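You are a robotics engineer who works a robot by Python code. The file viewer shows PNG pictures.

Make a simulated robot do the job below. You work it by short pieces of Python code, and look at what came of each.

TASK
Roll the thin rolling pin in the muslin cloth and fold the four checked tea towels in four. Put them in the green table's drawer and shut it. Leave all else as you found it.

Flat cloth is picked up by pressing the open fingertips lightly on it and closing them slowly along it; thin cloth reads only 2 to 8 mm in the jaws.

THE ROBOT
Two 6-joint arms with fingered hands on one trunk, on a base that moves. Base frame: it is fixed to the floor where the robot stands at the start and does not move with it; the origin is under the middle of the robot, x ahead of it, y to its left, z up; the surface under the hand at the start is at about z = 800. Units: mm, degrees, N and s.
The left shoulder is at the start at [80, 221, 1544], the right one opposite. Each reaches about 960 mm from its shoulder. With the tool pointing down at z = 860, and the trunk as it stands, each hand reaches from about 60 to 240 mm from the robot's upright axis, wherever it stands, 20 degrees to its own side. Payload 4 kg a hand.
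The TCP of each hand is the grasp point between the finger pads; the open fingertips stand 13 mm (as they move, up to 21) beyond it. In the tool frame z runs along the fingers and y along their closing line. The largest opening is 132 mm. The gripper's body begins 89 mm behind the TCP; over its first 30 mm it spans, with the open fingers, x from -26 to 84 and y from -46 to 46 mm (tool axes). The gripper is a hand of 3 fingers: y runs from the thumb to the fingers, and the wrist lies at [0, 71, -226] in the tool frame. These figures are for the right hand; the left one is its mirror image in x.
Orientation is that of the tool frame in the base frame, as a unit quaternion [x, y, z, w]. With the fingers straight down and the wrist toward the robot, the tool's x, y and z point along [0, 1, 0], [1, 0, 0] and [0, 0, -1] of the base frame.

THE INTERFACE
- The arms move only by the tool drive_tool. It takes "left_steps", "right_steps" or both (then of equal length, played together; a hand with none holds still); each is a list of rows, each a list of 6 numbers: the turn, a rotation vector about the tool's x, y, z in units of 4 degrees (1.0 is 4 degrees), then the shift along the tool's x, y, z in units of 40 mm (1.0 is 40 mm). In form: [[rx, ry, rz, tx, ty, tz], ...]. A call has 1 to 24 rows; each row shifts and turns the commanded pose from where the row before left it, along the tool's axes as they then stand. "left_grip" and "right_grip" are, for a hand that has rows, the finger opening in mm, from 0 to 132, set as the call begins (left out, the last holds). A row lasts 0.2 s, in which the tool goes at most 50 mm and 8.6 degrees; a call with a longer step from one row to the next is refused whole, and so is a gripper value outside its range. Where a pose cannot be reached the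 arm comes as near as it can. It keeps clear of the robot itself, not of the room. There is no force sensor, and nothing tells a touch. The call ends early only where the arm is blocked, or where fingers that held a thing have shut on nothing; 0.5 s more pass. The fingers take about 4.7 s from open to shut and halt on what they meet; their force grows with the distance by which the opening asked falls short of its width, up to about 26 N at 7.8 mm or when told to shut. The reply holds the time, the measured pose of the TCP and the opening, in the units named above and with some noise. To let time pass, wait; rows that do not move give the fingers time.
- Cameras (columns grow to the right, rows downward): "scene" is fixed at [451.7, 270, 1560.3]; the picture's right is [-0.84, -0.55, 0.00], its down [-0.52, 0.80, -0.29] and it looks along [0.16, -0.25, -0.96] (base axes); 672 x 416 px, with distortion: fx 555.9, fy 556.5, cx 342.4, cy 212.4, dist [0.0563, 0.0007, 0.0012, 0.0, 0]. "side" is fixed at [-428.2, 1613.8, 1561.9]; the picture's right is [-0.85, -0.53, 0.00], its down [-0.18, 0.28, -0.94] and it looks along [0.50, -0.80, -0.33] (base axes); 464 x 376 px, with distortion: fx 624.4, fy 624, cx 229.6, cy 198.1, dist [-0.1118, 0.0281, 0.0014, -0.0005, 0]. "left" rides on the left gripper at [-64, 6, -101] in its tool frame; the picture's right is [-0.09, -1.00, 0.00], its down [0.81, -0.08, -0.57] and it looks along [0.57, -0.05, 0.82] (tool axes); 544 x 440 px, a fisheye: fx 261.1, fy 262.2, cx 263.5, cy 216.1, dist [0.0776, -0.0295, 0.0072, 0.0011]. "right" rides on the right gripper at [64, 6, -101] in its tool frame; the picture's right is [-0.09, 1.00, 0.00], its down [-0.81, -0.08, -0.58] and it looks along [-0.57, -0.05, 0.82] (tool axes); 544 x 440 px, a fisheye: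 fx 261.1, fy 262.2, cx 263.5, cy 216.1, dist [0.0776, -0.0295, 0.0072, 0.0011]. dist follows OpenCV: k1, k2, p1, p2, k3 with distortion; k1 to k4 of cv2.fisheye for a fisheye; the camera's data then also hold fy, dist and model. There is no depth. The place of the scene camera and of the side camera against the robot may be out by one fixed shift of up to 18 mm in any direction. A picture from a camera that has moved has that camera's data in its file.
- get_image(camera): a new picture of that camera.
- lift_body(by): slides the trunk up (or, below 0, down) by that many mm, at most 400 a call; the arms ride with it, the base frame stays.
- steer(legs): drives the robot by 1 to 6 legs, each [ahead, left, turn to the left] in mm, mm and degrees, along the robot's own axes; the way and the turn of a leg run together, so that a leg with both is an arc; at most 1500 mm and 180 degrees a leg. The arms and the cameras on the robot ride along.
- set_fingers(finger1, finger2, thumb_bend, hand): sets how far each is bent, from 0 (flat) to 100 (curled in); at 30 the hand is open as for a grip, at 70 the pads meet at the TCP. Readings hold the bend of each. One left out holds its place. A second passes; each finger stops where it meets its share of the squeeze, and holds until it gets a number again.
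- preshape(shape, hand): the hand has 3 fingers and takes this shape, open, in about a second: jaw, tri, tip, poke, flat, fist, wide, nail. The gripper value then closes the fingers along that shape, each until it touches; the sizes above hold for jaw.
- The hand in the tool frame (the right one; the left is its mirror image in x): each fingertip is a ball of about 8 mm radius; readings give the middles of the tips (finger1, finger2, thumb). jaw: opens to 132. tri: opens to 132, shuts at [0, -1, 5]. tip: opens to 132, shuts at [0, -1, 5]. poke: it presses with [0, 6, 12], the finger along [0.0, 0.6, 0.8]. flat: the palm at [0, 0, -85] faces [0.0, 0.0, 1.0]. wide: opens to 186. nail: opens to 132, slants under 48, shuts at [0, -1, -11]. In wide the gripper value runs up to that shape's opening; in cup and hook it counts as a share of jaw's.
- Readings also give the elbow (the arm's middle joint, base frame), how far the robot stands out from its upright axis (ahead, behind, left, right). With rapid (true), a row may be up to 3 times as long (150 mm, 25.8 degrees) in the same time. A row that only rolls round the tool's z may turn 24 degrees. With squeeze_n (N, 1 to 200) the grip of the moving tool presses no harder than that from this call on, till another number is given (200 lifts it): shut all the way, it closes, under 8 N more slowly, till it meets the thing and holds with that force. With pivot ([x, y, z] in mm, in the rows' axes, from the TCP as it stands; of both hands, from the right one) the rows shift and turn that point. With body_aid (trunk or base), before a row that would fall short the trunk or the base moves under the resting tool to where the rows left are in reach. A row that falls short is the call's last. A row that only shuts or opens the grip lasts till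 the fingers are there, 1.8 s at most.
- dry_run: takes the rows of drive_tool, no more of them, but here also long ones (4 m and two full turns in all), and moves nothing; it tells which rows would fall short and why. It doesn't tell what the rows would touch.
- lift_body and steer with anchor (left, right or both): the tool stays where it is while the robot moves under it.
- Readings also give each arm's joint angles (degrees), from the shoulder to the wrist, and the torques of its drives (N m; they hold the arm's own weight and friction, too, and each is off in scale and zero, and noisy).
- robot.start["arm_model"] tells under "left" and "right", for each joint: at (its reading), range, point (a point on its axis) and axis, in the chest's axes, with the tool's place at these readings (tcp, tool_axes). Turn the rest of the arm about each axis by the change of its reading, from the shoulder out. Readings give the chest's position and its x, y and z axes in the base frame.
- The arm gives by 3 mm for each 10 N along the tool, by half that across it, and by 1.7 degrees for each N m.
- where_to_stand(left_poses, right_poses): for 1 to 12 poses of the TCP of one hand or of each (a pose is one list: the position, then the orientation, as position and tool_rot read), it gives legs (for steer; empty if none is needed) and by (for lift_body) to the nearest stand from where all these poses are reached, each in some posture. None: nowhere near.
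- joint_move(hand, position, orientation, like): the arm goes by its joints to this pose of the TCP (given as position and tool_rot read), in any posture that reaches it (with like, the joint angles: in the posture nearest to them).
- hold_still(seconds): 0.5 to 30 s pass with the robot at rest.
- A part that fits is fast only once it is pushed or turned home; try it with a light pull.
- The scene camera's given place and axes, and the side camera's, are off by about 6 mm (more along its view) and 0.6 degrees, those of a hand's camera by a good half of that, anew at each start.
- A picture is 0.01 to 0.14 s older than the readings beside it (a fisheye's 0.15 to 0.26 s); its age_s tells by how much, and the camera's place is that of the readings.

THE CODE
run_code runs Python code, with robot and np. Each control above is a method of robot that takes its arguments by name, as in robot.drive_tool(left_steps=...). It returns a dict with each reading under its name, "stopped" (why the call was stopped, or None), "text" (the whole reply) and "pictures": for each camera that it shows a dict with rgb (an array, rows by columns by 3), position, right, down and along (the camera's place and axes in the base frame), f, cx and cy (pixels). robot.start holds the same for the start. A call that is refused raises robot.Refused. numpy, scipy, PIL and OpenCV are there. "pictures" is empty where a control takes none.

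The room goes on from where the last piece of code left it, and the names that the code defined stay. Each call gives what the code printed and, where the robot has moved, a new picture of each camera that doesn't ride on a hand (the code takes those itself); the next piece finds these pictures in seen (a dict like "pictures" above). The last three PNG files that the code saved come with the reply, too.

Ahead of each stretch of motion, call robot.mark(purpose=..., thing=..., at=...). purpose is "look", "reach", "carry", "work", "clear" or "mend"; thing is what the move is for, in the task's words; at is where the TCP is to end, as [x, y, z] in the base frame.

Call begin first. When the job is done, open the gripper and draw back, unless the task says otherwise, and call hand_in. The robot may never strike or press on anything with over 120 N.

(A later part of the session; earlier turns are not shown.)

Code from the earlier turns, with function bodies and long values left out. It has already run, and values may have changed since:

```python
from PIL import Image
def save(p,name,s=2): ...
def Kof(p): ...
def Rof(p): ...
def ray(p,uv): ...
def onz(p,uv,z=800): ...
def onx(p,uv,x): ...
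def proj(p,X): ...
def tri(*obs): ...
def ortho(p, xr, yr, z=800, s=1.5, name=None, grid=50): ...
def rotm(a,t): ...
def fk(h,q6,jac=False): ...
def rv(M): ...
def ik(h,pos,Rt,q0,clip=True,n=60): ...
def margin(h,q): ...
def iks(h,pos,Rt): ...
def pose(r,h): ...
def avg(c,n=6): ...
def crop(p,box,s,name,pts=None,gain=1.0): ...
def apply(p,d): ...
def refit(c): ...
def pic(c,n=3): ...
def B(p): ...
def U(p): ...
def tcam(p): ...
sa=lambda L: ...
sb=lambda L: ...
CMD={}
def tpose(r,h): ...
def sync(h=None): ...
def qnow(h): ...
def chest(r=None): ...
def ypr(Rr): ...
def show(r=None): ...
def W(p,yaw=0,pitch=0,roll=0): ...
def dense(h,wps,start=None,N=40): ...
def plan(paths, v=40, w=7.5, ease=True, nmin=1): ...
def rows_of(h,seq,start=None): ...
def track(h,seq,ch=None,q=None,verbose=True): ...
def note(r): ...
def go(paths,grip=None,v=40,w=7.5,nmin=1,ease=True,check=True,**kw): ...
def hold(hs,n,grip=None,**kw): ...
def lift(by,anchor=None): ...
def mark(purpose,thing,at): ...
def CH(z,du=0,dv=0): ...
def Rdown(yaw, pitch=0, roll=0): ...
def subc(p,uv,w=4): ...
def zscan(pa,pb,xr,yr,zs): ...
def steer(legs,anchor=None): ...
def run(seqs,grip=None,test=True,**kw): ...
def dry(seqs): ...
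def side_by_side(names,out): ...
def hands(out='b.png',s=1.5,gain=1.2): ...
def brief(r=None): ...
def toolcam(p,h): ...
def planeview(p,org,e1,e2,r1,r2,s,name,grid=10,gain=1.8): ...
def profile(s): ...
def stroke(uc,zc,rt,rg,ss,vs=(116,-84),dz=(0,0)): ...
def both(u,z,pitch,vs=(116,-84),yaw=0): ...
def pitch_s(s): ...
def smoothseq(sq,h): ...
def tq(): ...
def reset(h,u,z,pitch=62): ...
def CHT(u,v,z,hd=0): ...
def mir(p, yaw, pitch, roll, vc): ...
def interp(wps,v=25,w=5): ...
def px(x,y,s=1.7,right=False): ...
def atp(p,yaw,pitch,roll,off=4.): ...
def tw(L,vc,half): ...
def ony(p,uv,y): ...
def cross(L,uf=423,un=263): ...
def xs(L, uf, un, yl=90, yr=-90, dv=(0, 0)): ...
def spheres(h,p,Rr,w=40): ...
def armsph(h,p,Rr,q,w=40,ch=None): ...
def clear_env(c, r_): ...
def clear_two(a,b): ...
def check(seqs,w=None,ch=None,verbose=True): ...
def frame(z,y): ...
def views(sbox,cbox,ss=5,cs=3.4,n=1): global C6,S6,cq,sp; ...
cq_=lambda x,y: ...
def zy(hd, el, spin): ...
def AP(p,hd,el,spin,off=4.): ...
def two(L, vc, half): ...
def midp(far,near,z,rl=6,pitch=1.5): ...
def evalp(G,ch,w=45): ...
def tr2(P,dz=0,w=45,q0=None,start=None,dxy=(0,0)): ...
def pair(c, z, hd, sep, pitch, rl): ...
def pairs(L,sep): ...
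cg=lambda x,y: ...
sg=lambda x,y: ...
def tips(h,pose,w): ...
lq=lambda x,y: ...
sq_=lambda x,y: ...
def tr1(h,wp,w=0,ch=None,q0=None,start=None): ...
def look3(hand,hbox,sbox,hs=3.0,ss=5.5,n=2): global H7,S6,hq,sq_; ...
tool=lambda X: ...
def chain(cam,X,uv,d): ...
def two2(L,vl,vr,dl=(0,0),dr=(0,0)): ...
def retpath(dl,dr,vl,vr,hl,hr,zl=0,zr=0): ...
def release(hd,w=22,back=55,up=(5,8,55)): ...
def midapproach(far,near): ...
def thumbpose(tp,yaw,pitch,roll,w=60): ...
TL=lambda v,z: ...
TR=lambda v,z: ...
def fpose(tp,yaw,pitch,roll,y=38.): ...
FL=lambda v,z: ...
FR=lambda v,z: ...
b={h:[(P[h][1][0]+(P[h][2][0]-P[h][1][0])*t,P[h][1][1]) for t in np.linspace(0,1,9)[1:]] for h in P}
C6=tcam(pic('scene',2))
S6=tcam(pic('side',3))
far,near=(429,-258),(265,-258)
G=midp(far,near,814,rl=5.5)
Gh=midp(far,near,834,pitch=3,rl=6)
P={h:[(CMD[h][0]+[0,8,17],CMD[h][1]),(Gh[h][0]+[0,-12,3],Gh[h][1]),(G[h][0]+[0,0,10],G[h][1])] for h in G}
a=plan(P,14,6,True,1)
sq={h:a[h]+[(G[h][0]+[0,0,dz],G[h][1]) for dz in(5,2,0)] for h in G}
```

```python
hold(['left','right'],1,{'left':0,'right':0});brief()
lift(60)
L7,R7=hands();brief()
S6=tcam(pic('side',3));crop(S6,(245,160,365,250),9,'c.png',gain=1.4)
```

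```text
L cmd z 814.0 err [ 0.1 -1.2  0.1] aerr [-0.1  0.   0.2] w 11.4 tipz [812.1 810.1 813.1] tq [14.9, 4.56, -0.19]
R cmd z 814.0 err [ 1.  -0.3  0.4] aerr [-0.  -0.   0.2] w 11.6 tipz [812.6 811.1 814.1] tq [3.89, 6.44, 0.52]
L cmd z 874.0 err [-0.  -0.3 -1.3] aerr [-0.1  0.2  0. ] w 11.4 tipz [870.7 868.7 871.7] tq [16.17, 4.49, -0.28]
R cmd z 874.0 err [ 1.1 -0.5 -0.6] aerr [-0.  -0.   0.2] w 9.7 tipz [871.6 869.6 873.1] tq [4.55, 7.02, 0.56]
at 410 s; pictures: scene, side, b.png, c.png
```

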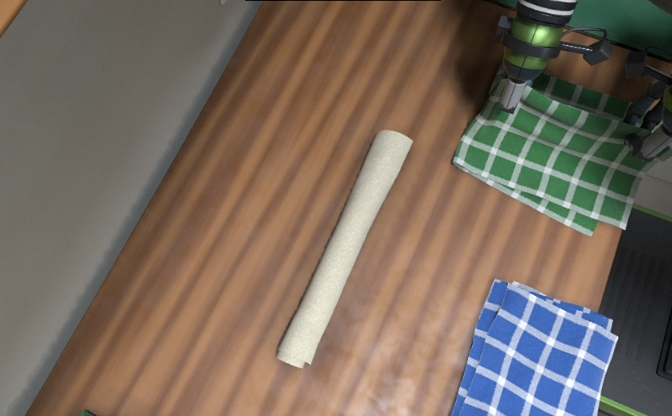

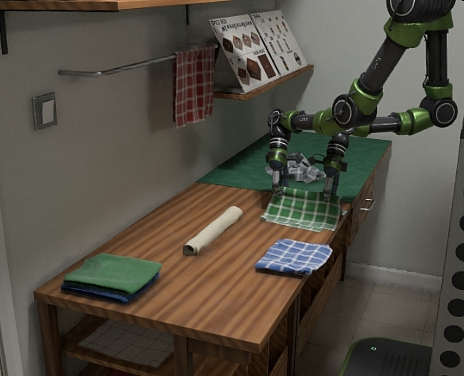

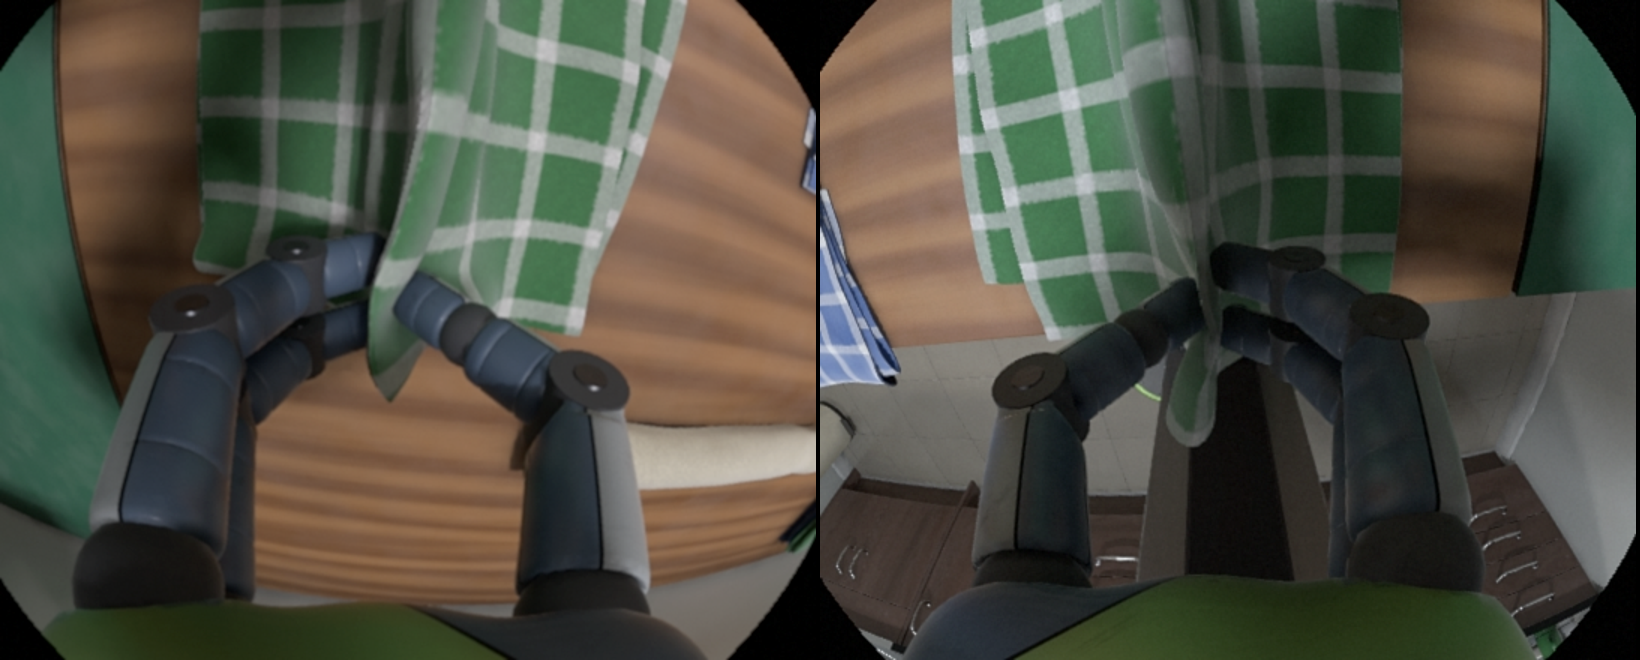

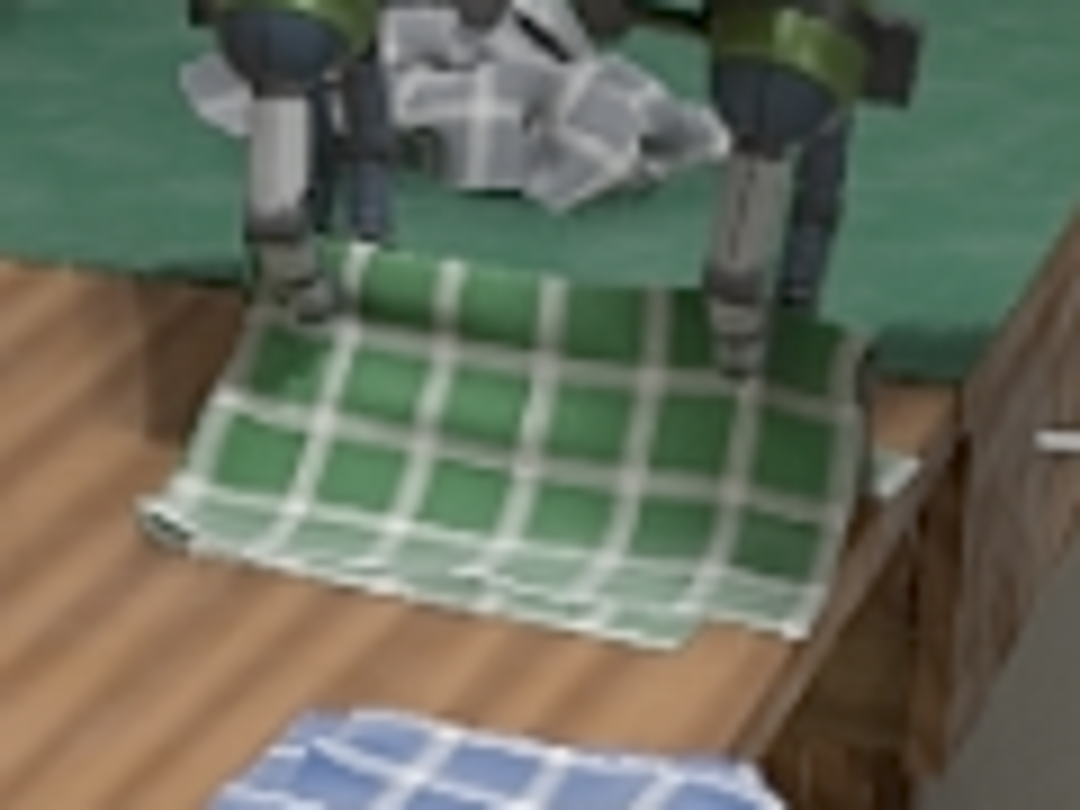

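```python
lift(65)
P=pairs([(355,-256,985,-76,22,8),(388,-255,990,-40,40,10),(428,-255,985,0,50,10)],165)
sq=plan(P,30,7.5,True,1);o=check(sq,{'left':10,'right':10});print(len(sq['left']))
mark('carry','green tea towel',(385,-603,985))
run(sq)
S6=tcam(pic('side',2));crop(S6,(245,130,365,230),8,'a.png',gain=1.4)
steer([[-42,-265,0]])
L7,R7=hands();show()
```

```text
{'left': {'err': 0.3, 'marg': 5, 'step': 9, 'env': 135, 'qend': [-19, -11, 103, 4, -81, 11]}, 'right': {'err': 0.3, 'marg': 26, 'step': 11, 'env': 135, 'qend': [-18, -11, 103, 4, -81, 11]}, 'two': 14}
16
L pos [ 383.4 -432.9  986.7] err [0. 0. 0.] aerr [0. 0. 0.] w 10.0 q [-19. -12. 104.   4. -80.  12.] tips [[-12.3, 7.8, 3.4], [12.4, 8.1, 3.0], [0.1, -6.1, 0.8]]
R pos [ 384.2 -597.9  987.6] err [0. 0. 0.] aerr [0. 0. 0.] w 9.7 q [-19. -12. 104.   4. -81.  11.] tips [[12.1, 8.1, 3.2], [-11.9, 8.1, 2.9], [0.0, -7.2, 1.9]]
t 419.4 chest [-109.4 -512.1 1584.7] base [-21.4, -528.5, 9.7] stopped None
at 421 s; pictures: scene, side, a.png, b.png
```

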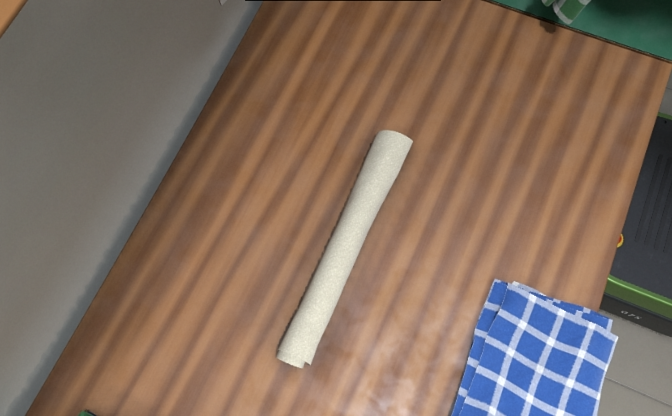

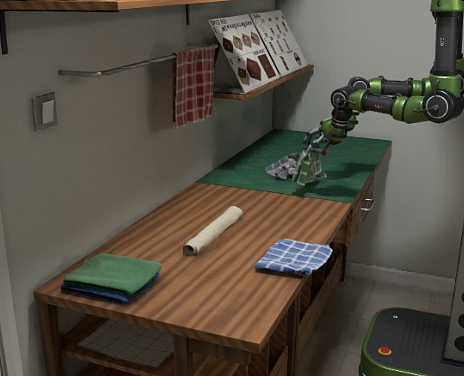

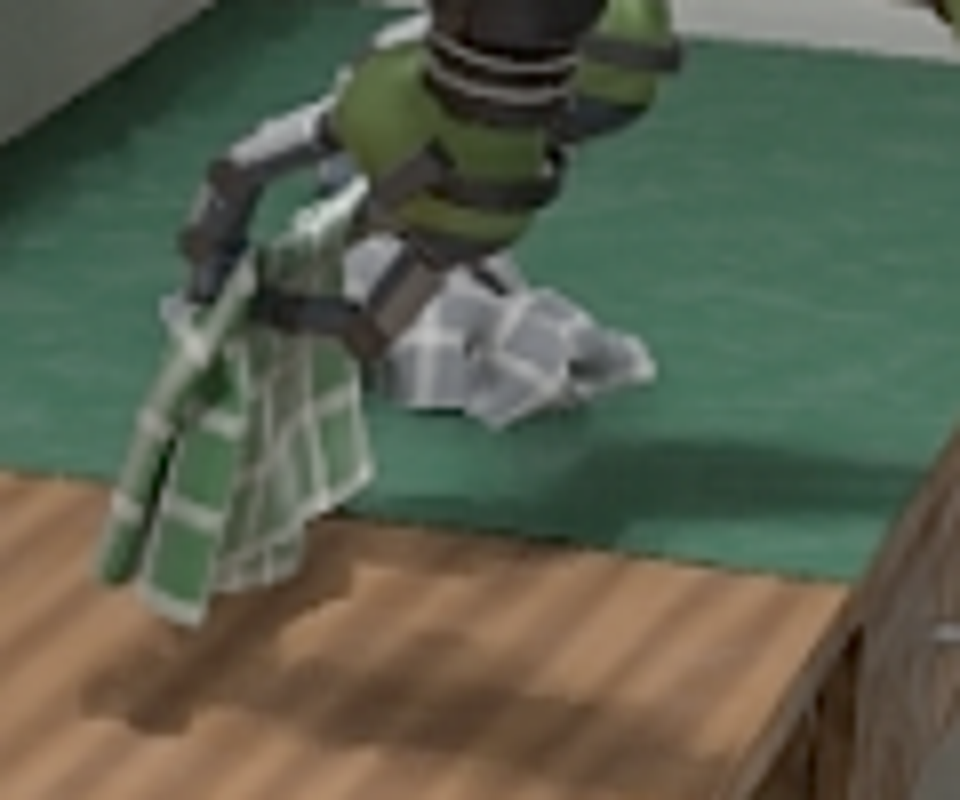

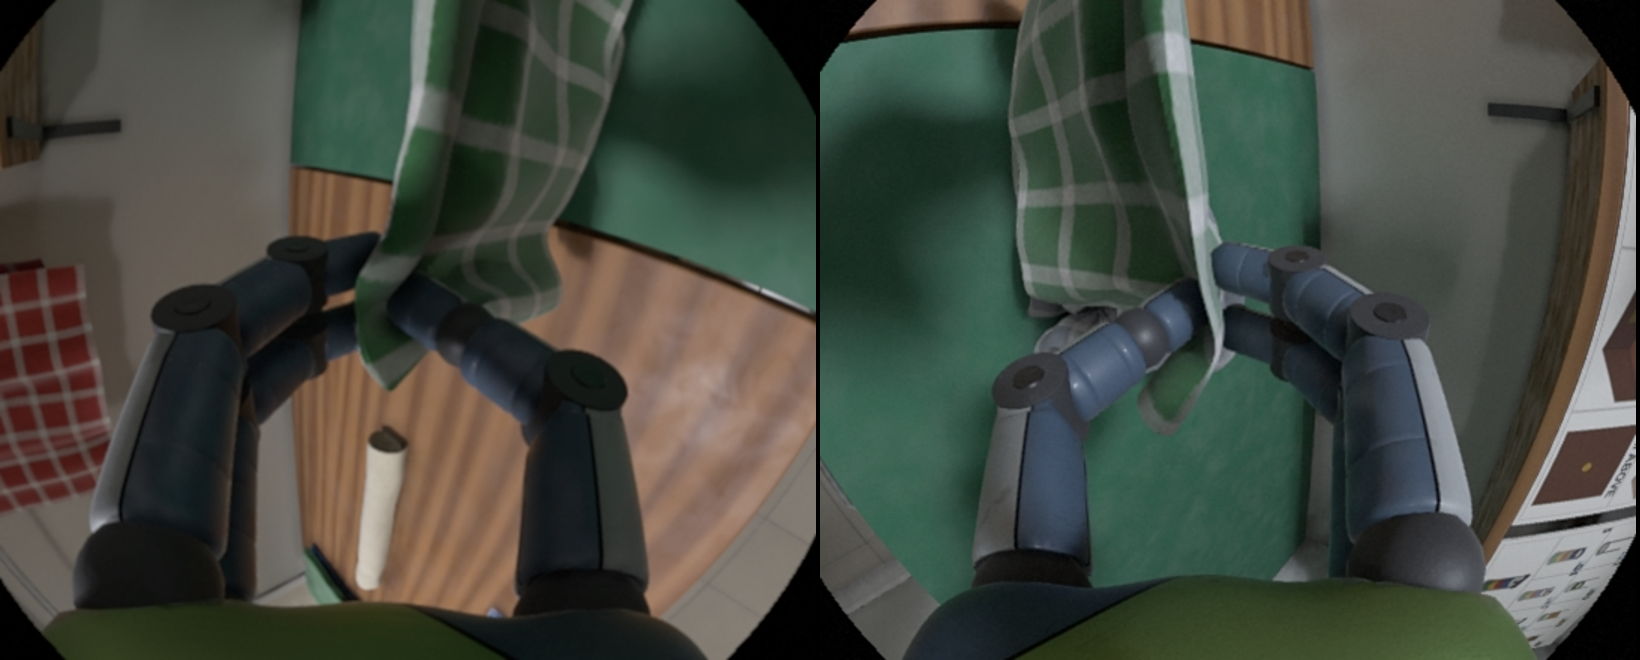

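```python
C6=tcam(pic('scene',2));S6=tcam(pic('side',3))
print('right cam, green left edge',onz(R7,px(900,38,1.5,True),802).round(),onz(R7,px(1300,69,1.5,True),802).round())
print('left cam',onz(L7,px(600,236,1.5),802).round(),onz(L7,px(700,268,1.5),802).round())
crop(C6,(600,20,672,80),10,'l.png',gain=1.4);crop(S6,(330,170,390,230),10,'r.png',gain=1.5);side_by_side(['l.png','r.png'],'c.png')
ortho(C6,(200,460),(-470,-400),802,4,'a.png',grid=10)
```

```text
right cam, green left edge [[ 343. -456.  802.]] [[ 784. -457.  802.]]
left cam [[ 391. -449.  802.]] [[ 323. -449.  802.]]
at 421 s; pictures: c.png, a.png
```

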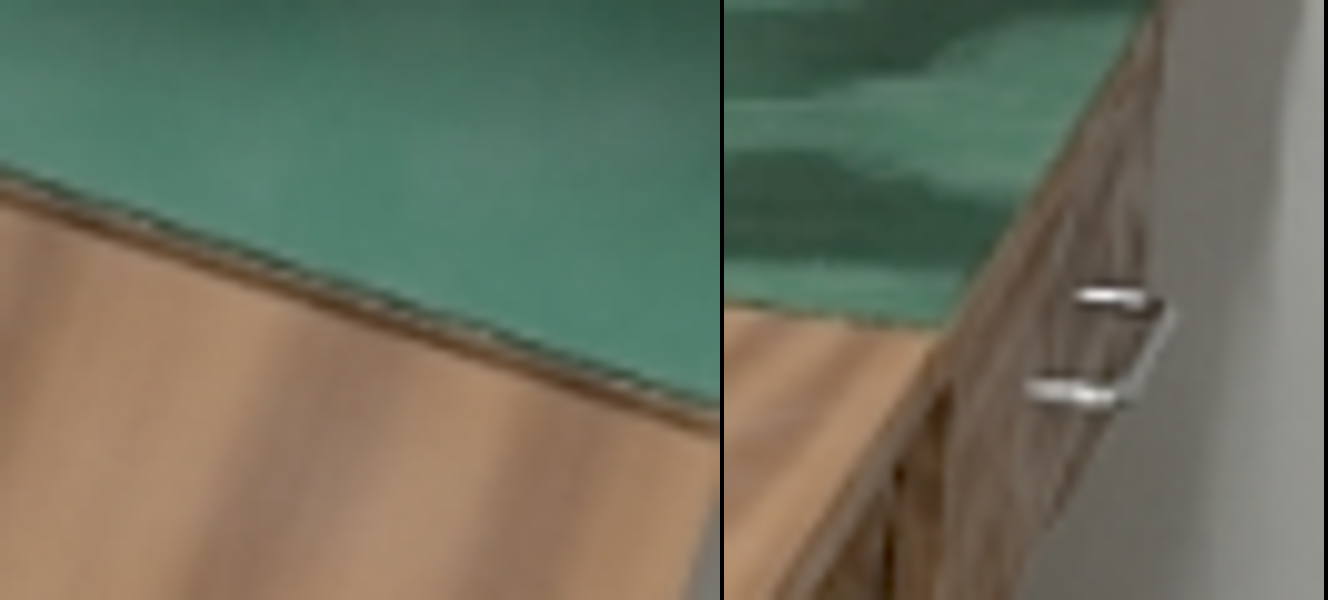

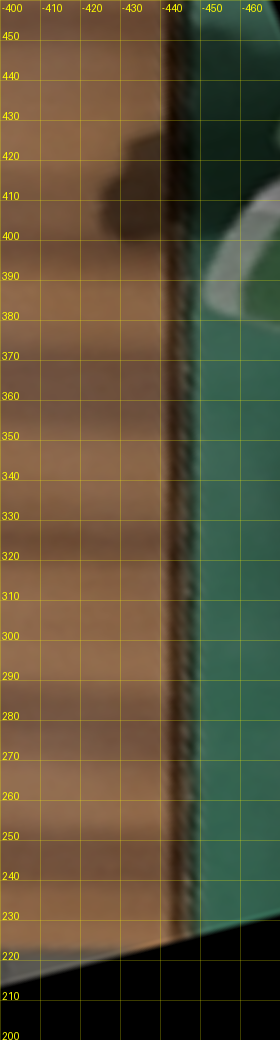

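```python
vc=-516
Lay=[(402,vc,965,0,52,10),(392,vc,942,0,52,10),(345,vc,922,0,52,10),(288,vc,882,0,54,10),(247,vc,847,0,57,10),(226,vc,829,0,60,10)]
sq=plan(pairs(Lay,167),24,7.5,True,1);check(sq,{'left':10,'right':10})
mark('carry','green tea towel',(226,vc-83,829))
run(sq)
L7,R7=hands();brief()
S6=tcam(pic('side',3));crop(S6,(280,140,390,225),9,'c.png',gain=1.4)
```

```text
{'left': {'err': 0.0, 'marg': 37, 'step': 8, 'env': 8, 'qend': [-45, -24, 80, -14, -37, 47]}, 'right': {'err': 0.0, 'marg': 37, 'step': 8, 'env': 8, 'qend': [-44, -25, 80, -13, -36, 45]}, 'two': 33}
L cmd z 831.0 err [ 0.5 -4.4  1.4] aerr [-0.  -0.3 -0.3] w 10.0 tipz [837.6 836.9 826.7] tq [-3.95, 1.92, -0.06]
R cmd z 831.0 err [ 0.3 -2.1  0.7] aerr [ 0.3 -0.2  0.1] w 9.7 tipz [838.3 836.2 824.5] tq [-3.08, 3.59, 0.03]
at 424 s; pictures: scene, side, b.png, c.png
```

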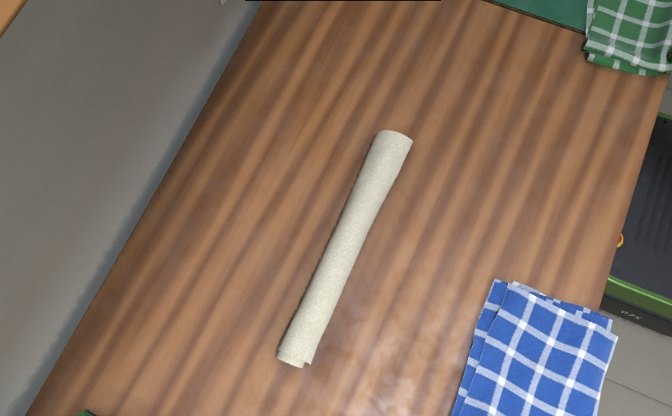

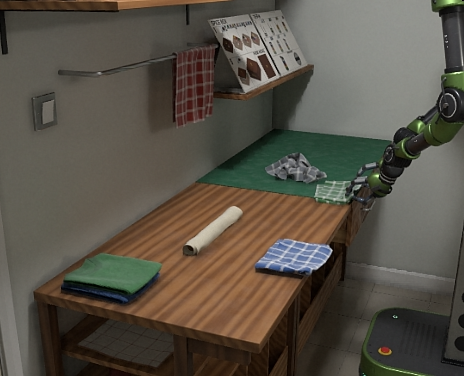

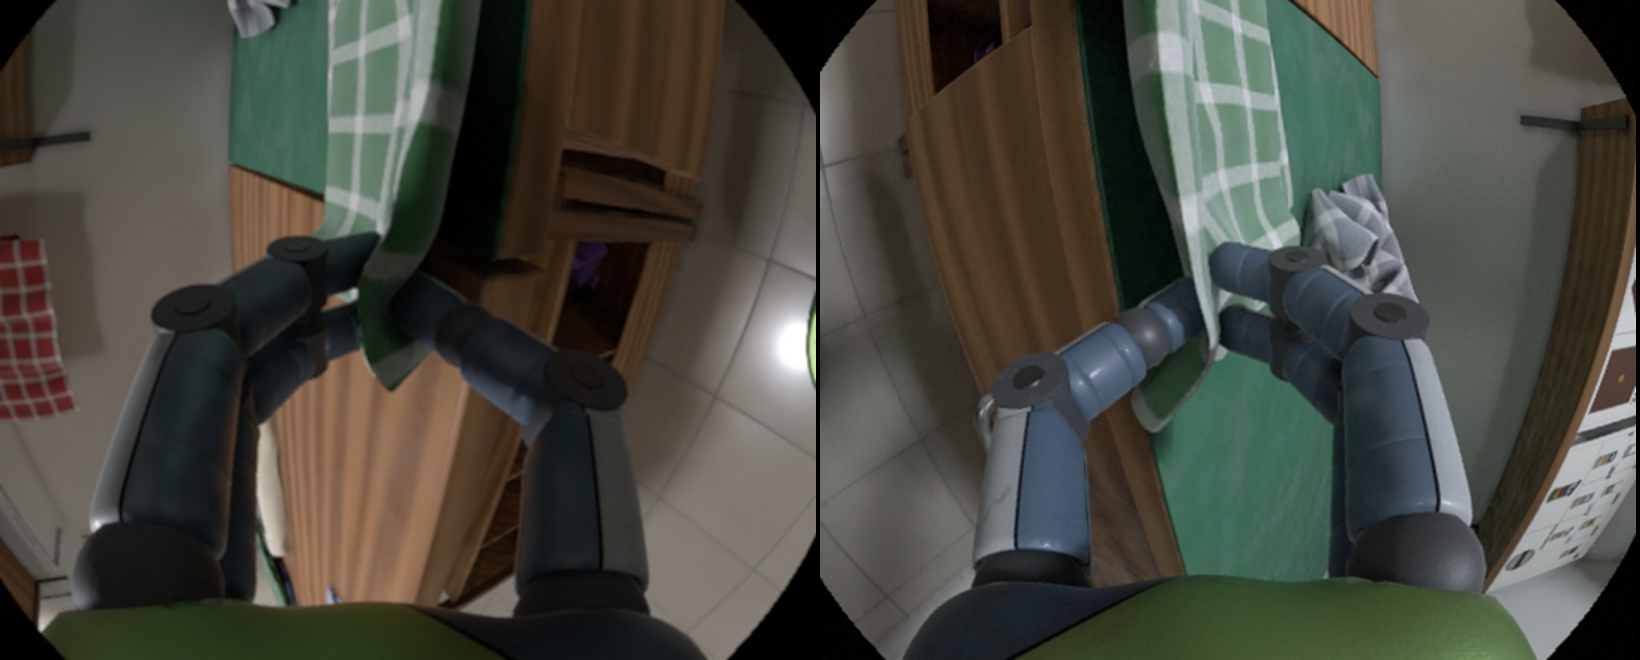

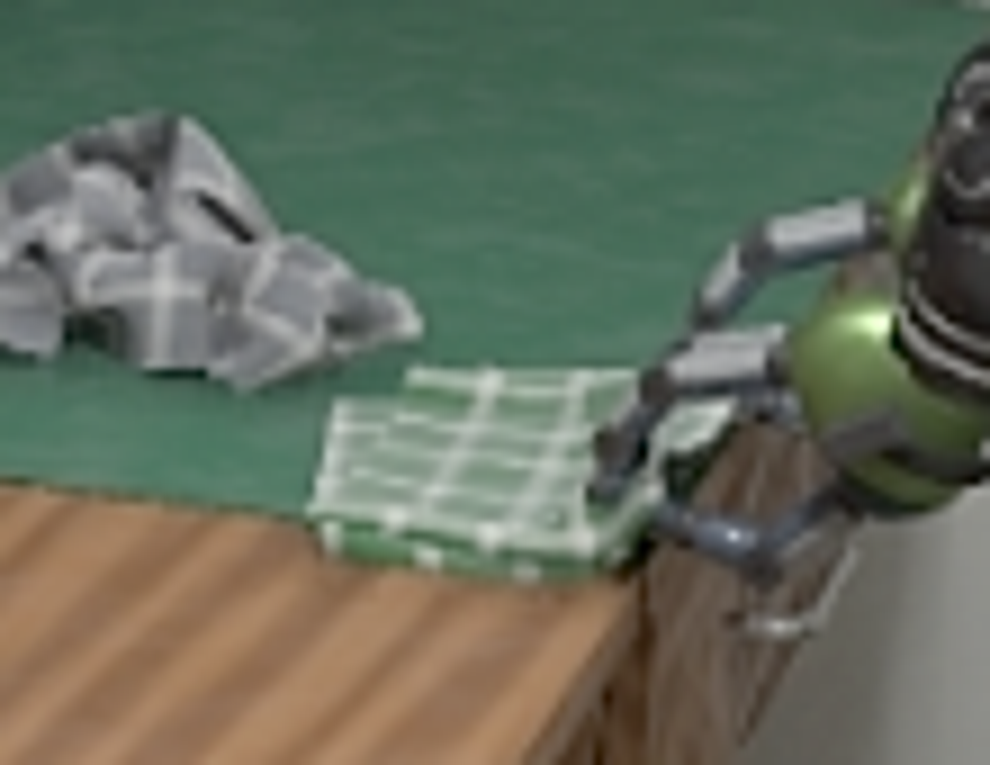

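```python
print(onz(R7,px(1082,20,1.5,True),802).round(),onz(R7,px(1119,300,1.5,True),802).round(),onz(R7,px(1183,570,1.5,True),802).round(),onz(L7,px(527,20,1.5),802).round(),onz(L7,px(498,255,1.5),802).round())
P={h:[(CMD[h][0]+[-3,0,-4],CMD[h][1])] for h in('left','right')}
a=plan(P,8,7.5,True,1)
P={h:[(CMD[h][0]+[-30,0,-2],CMD[h][1]),(CMD[h][0]+[-58,0,20],CMD[h][1])] for h in('left','right')}
b=plan(P,16,7.5,True,1);sq={h:[a[h][-1]]*4+b[h] for h in a};check(sq,{'left':28,'right':28})
mark('clear','green tea towel',P['right'][-1][0])
run(sq,{'left':30,'right':30})
L7,R7=hands();brief()
S6=tcam(pic('side',3));crop(S6,(280,140,390,225),9,'c.png',gain=1.4)
```

```text
[[ 214. -513.  802.]] [[ 212. -600.  802.]] [[ 210. -753.  802.]] [[ 214. -526.  802.]] [[ 213. -454.  802.]]
{'left': {'err': 0.1, 'marg': 35, 'step': 7, 'env': -1, 'qend': [-66, -31, 87, -21, -43, 72]}, 'right': {'err': 0.1, 'marg': 36, 'step': 7, 'env': -1, 'qend': [-67, -30, 87, -21, -44, 73]}, 'two': 34}
L cmd z 851.0 err [-1.  -2.4  0. ] aerr [ 0.1 -0.2 -0. ] w 28.6 tipz [869.6 867.5 827.6] tq [-2.45, 2.7, 0.28]
R cmd z 851.0 err [ 0.1 -3.  -0.2] aerr [ 0.3 -0.1  0.1] w 30.4 tipz [869.1 867.8 827.5] tq [-1.47, 5.34, 0.58]
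at 428 s; pictures: scene, side, b.png, c.png
```

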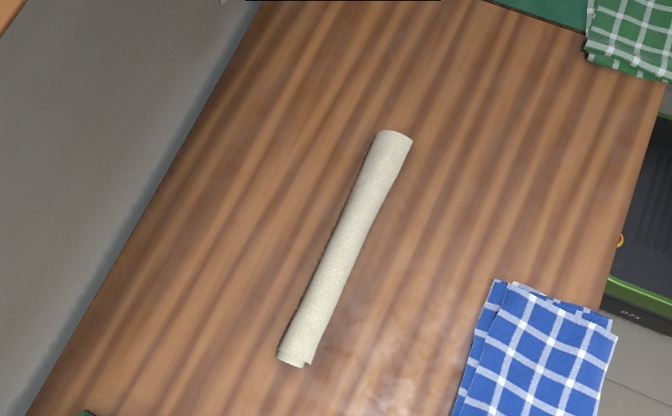

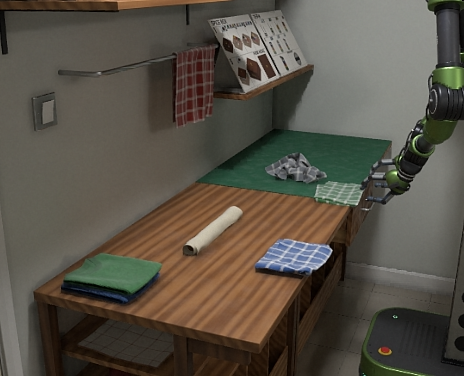

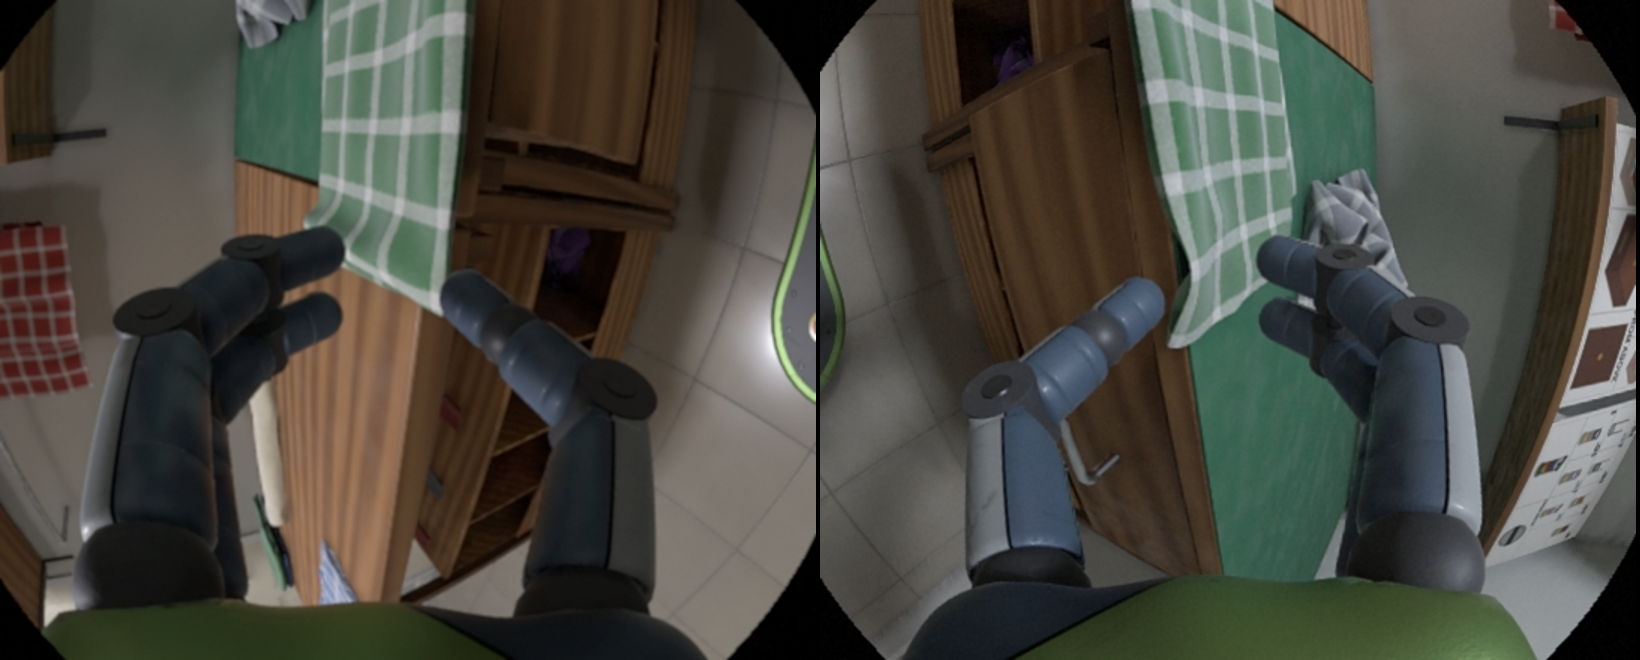

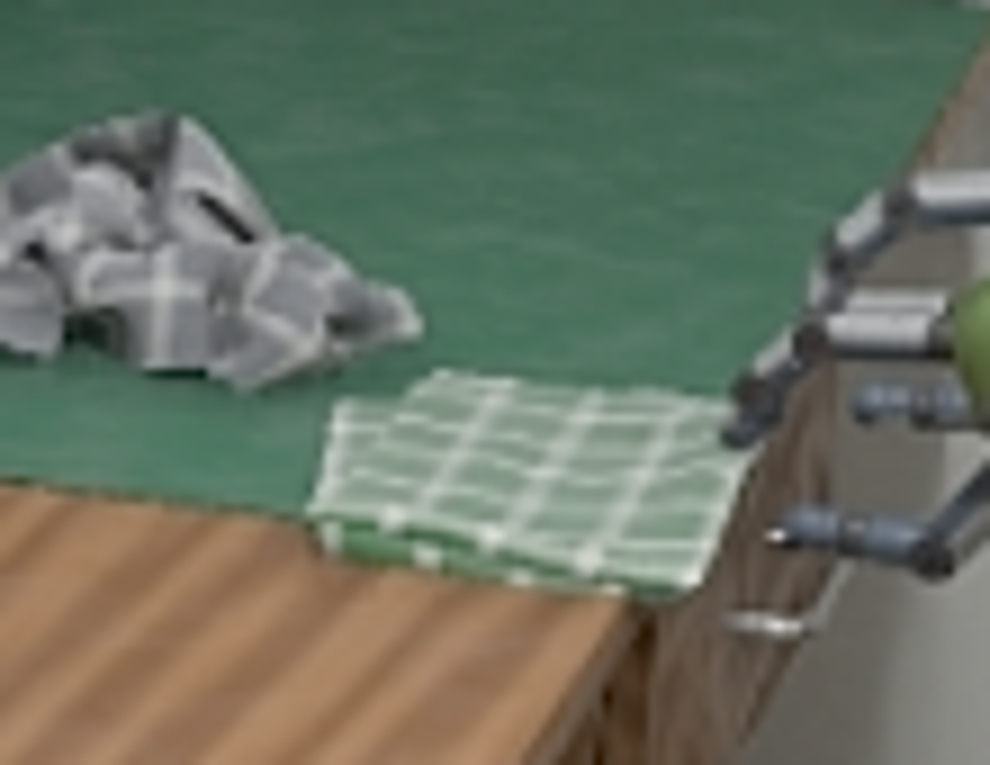

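```python
f=lambda x,y,z=808:onz(S6,(280+x/9-.5,140+y/9-.5),z)[0].round()
print(f(335,400),f(440,372,812),f(310,515,818),f(325,552),f(692,590,812),f(745,408,812))
S6=tcam(pic('side',8));R7=tcam(pic('right',4));L7=tcam(pic('left',3))
crop(S6,(260,145,335,190),16,'c.png',gain=1.5)
crop(R7,(300,100,410,220),8,'l.png',gain=1.7);crop(L7,(140,0,220,50),8,'r.png',gain=1.7)
a=np.array(Image.open('l.png'));b=np.array(Image.open('r.png'));Image.fromarray(np.concatenate([a,np.pad(b,((0,len(a)-len(b)),(0,0),(0,0)))],1)).save('b.png')
```

```text
[ 381. -583.  808.] [ 346. -627.  812.] [ 347. -406.  818.] [ 337. -393.  808.] [ 191. -396.  812.] [ 214. -630.  812.]
at 428 s; pictures: l.png, r.png, b.png
```

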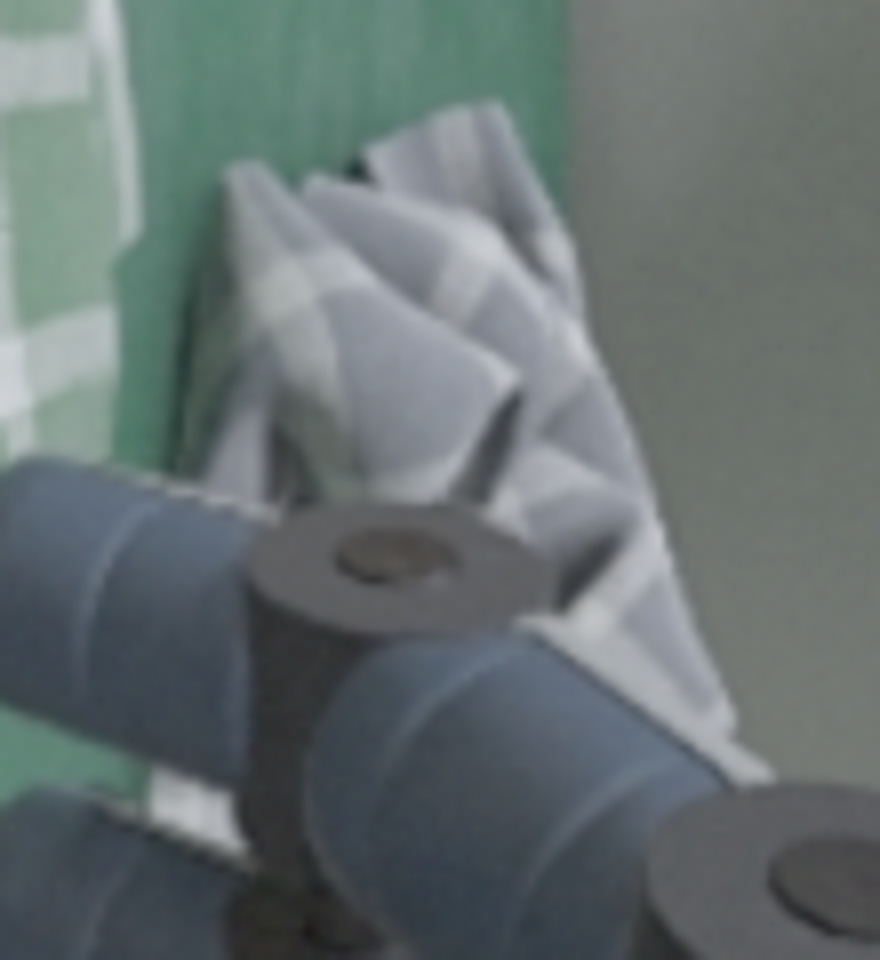

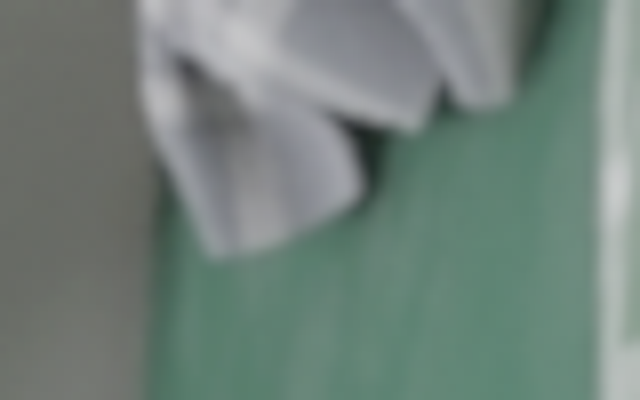

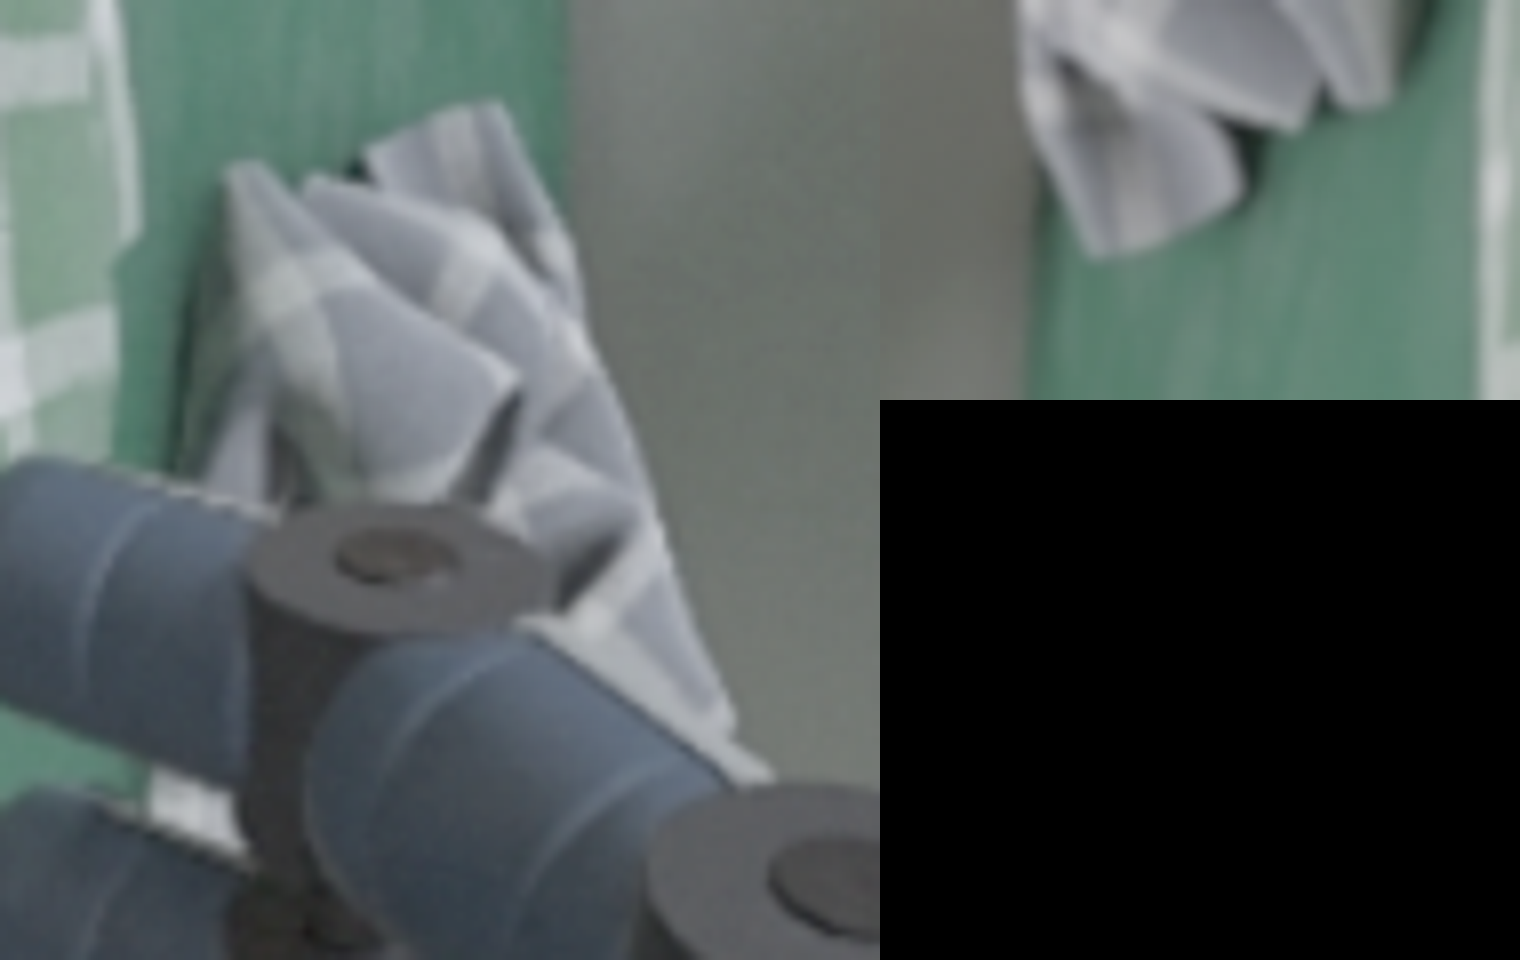

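```python
P={'left':[atp((200,-432,900),-5,58,-8),atp((300,-470,990),-15,40,-6)],'right':[atp((200,-610,900),0,58,8),atp((310,-690,990),5,40,4)]}
sq=plan(P,36,7.5,True,1);check(sq,{'left':30,'right':30})
mark('reach','grey tea towel',P['right'][-1][0])
run(sq)
L9,R9=hands()
a=ortho(L9,(170,420),(-680,-370),810,2.6,'l.png');b=ortho(R9,(170,420),(-680,-370),810,2.6,'r.png');side_by_side(['l.png','r.png'],'a.png')
L9,R9=hands()
```

```text
{'left': {'err': 0.2, 'marg': 20, 'step': 17, 'env': 60, 'qend': [-26, -15, 111, 5, -95, 8]}, 'right': {'err': 0.2, 'marg': 20, 'step': 17, 'env': 60, 'qend': [-5, -19, 114, 3, -95, -2]}, 'two': 37}
at 430 s; pictures: scene, side, a.png, b.png
```

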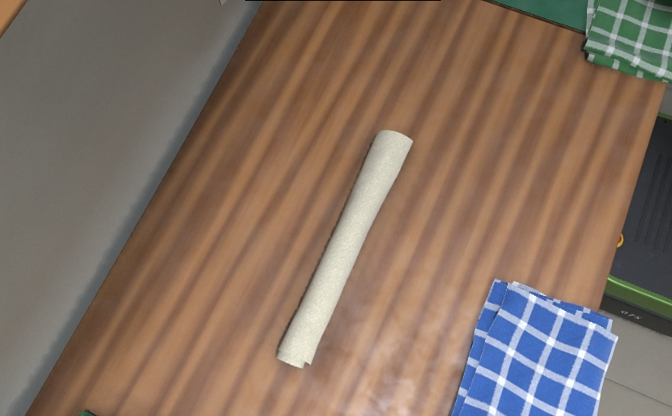

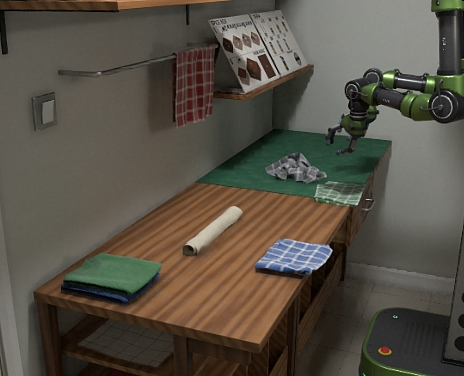

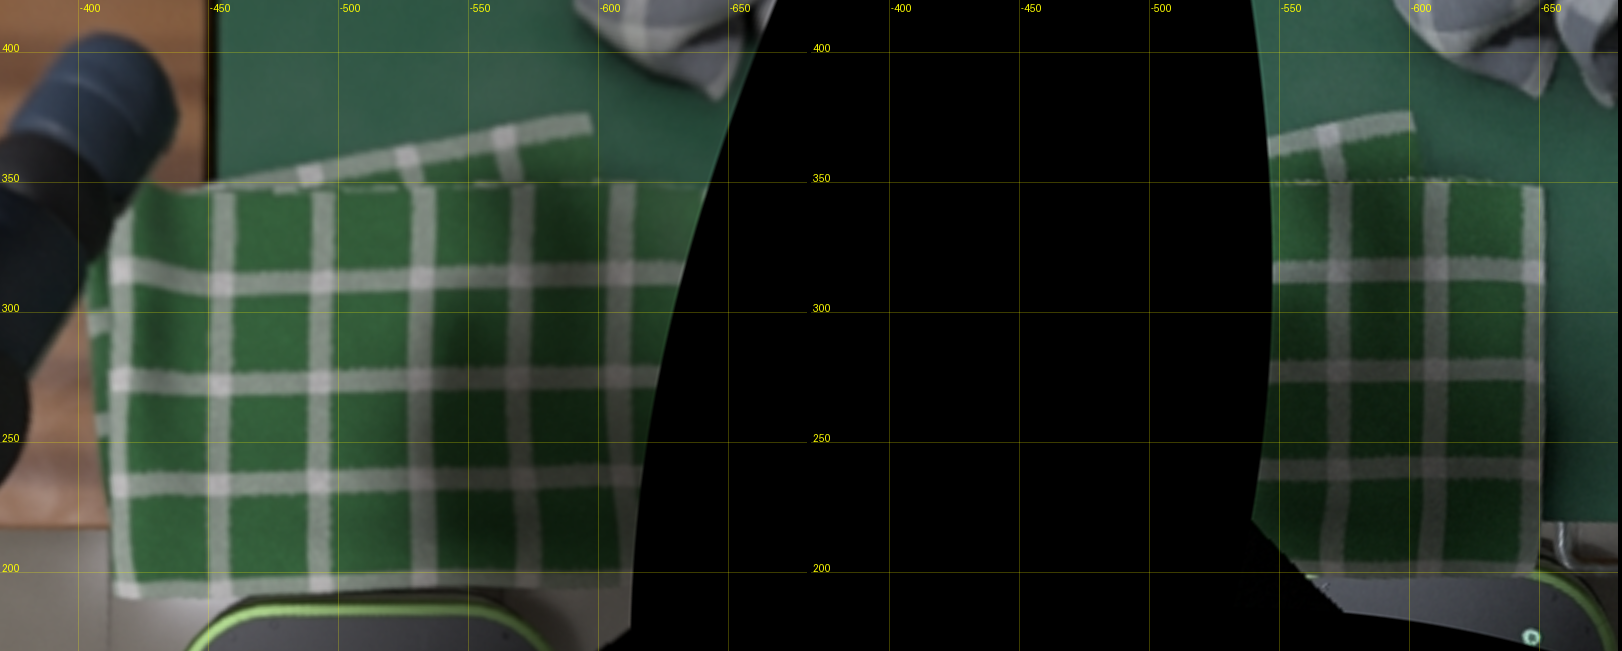

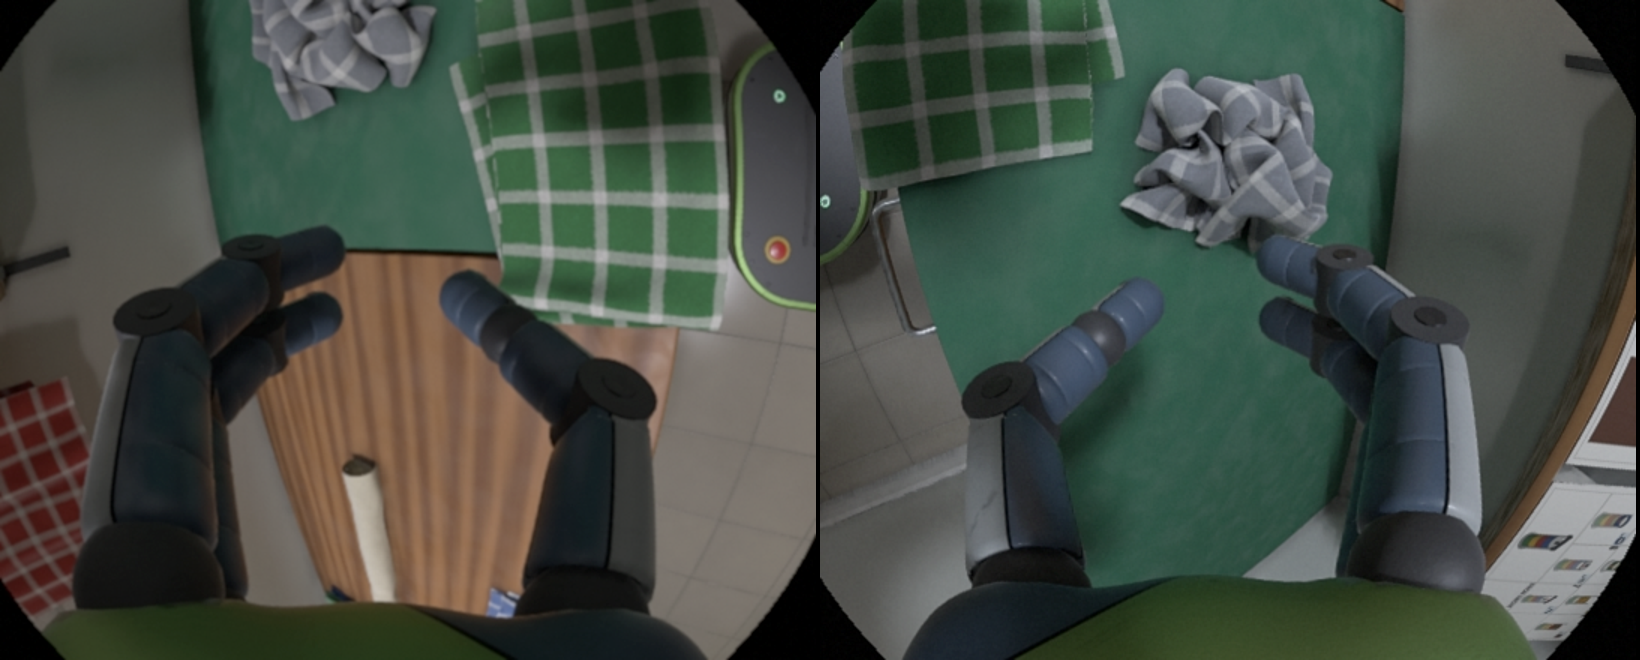

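```python
R9=tcam(pic('right',6));S6=tcam(pic('side',8))
crop(R9,(190,35,350,175),7.5,'a.png',gain=1.6)
crop(S6,(260,145,335,190),16,'c.png',gain=1.5)
```

```text
at 430 s; pictures: a.png, c.png
```

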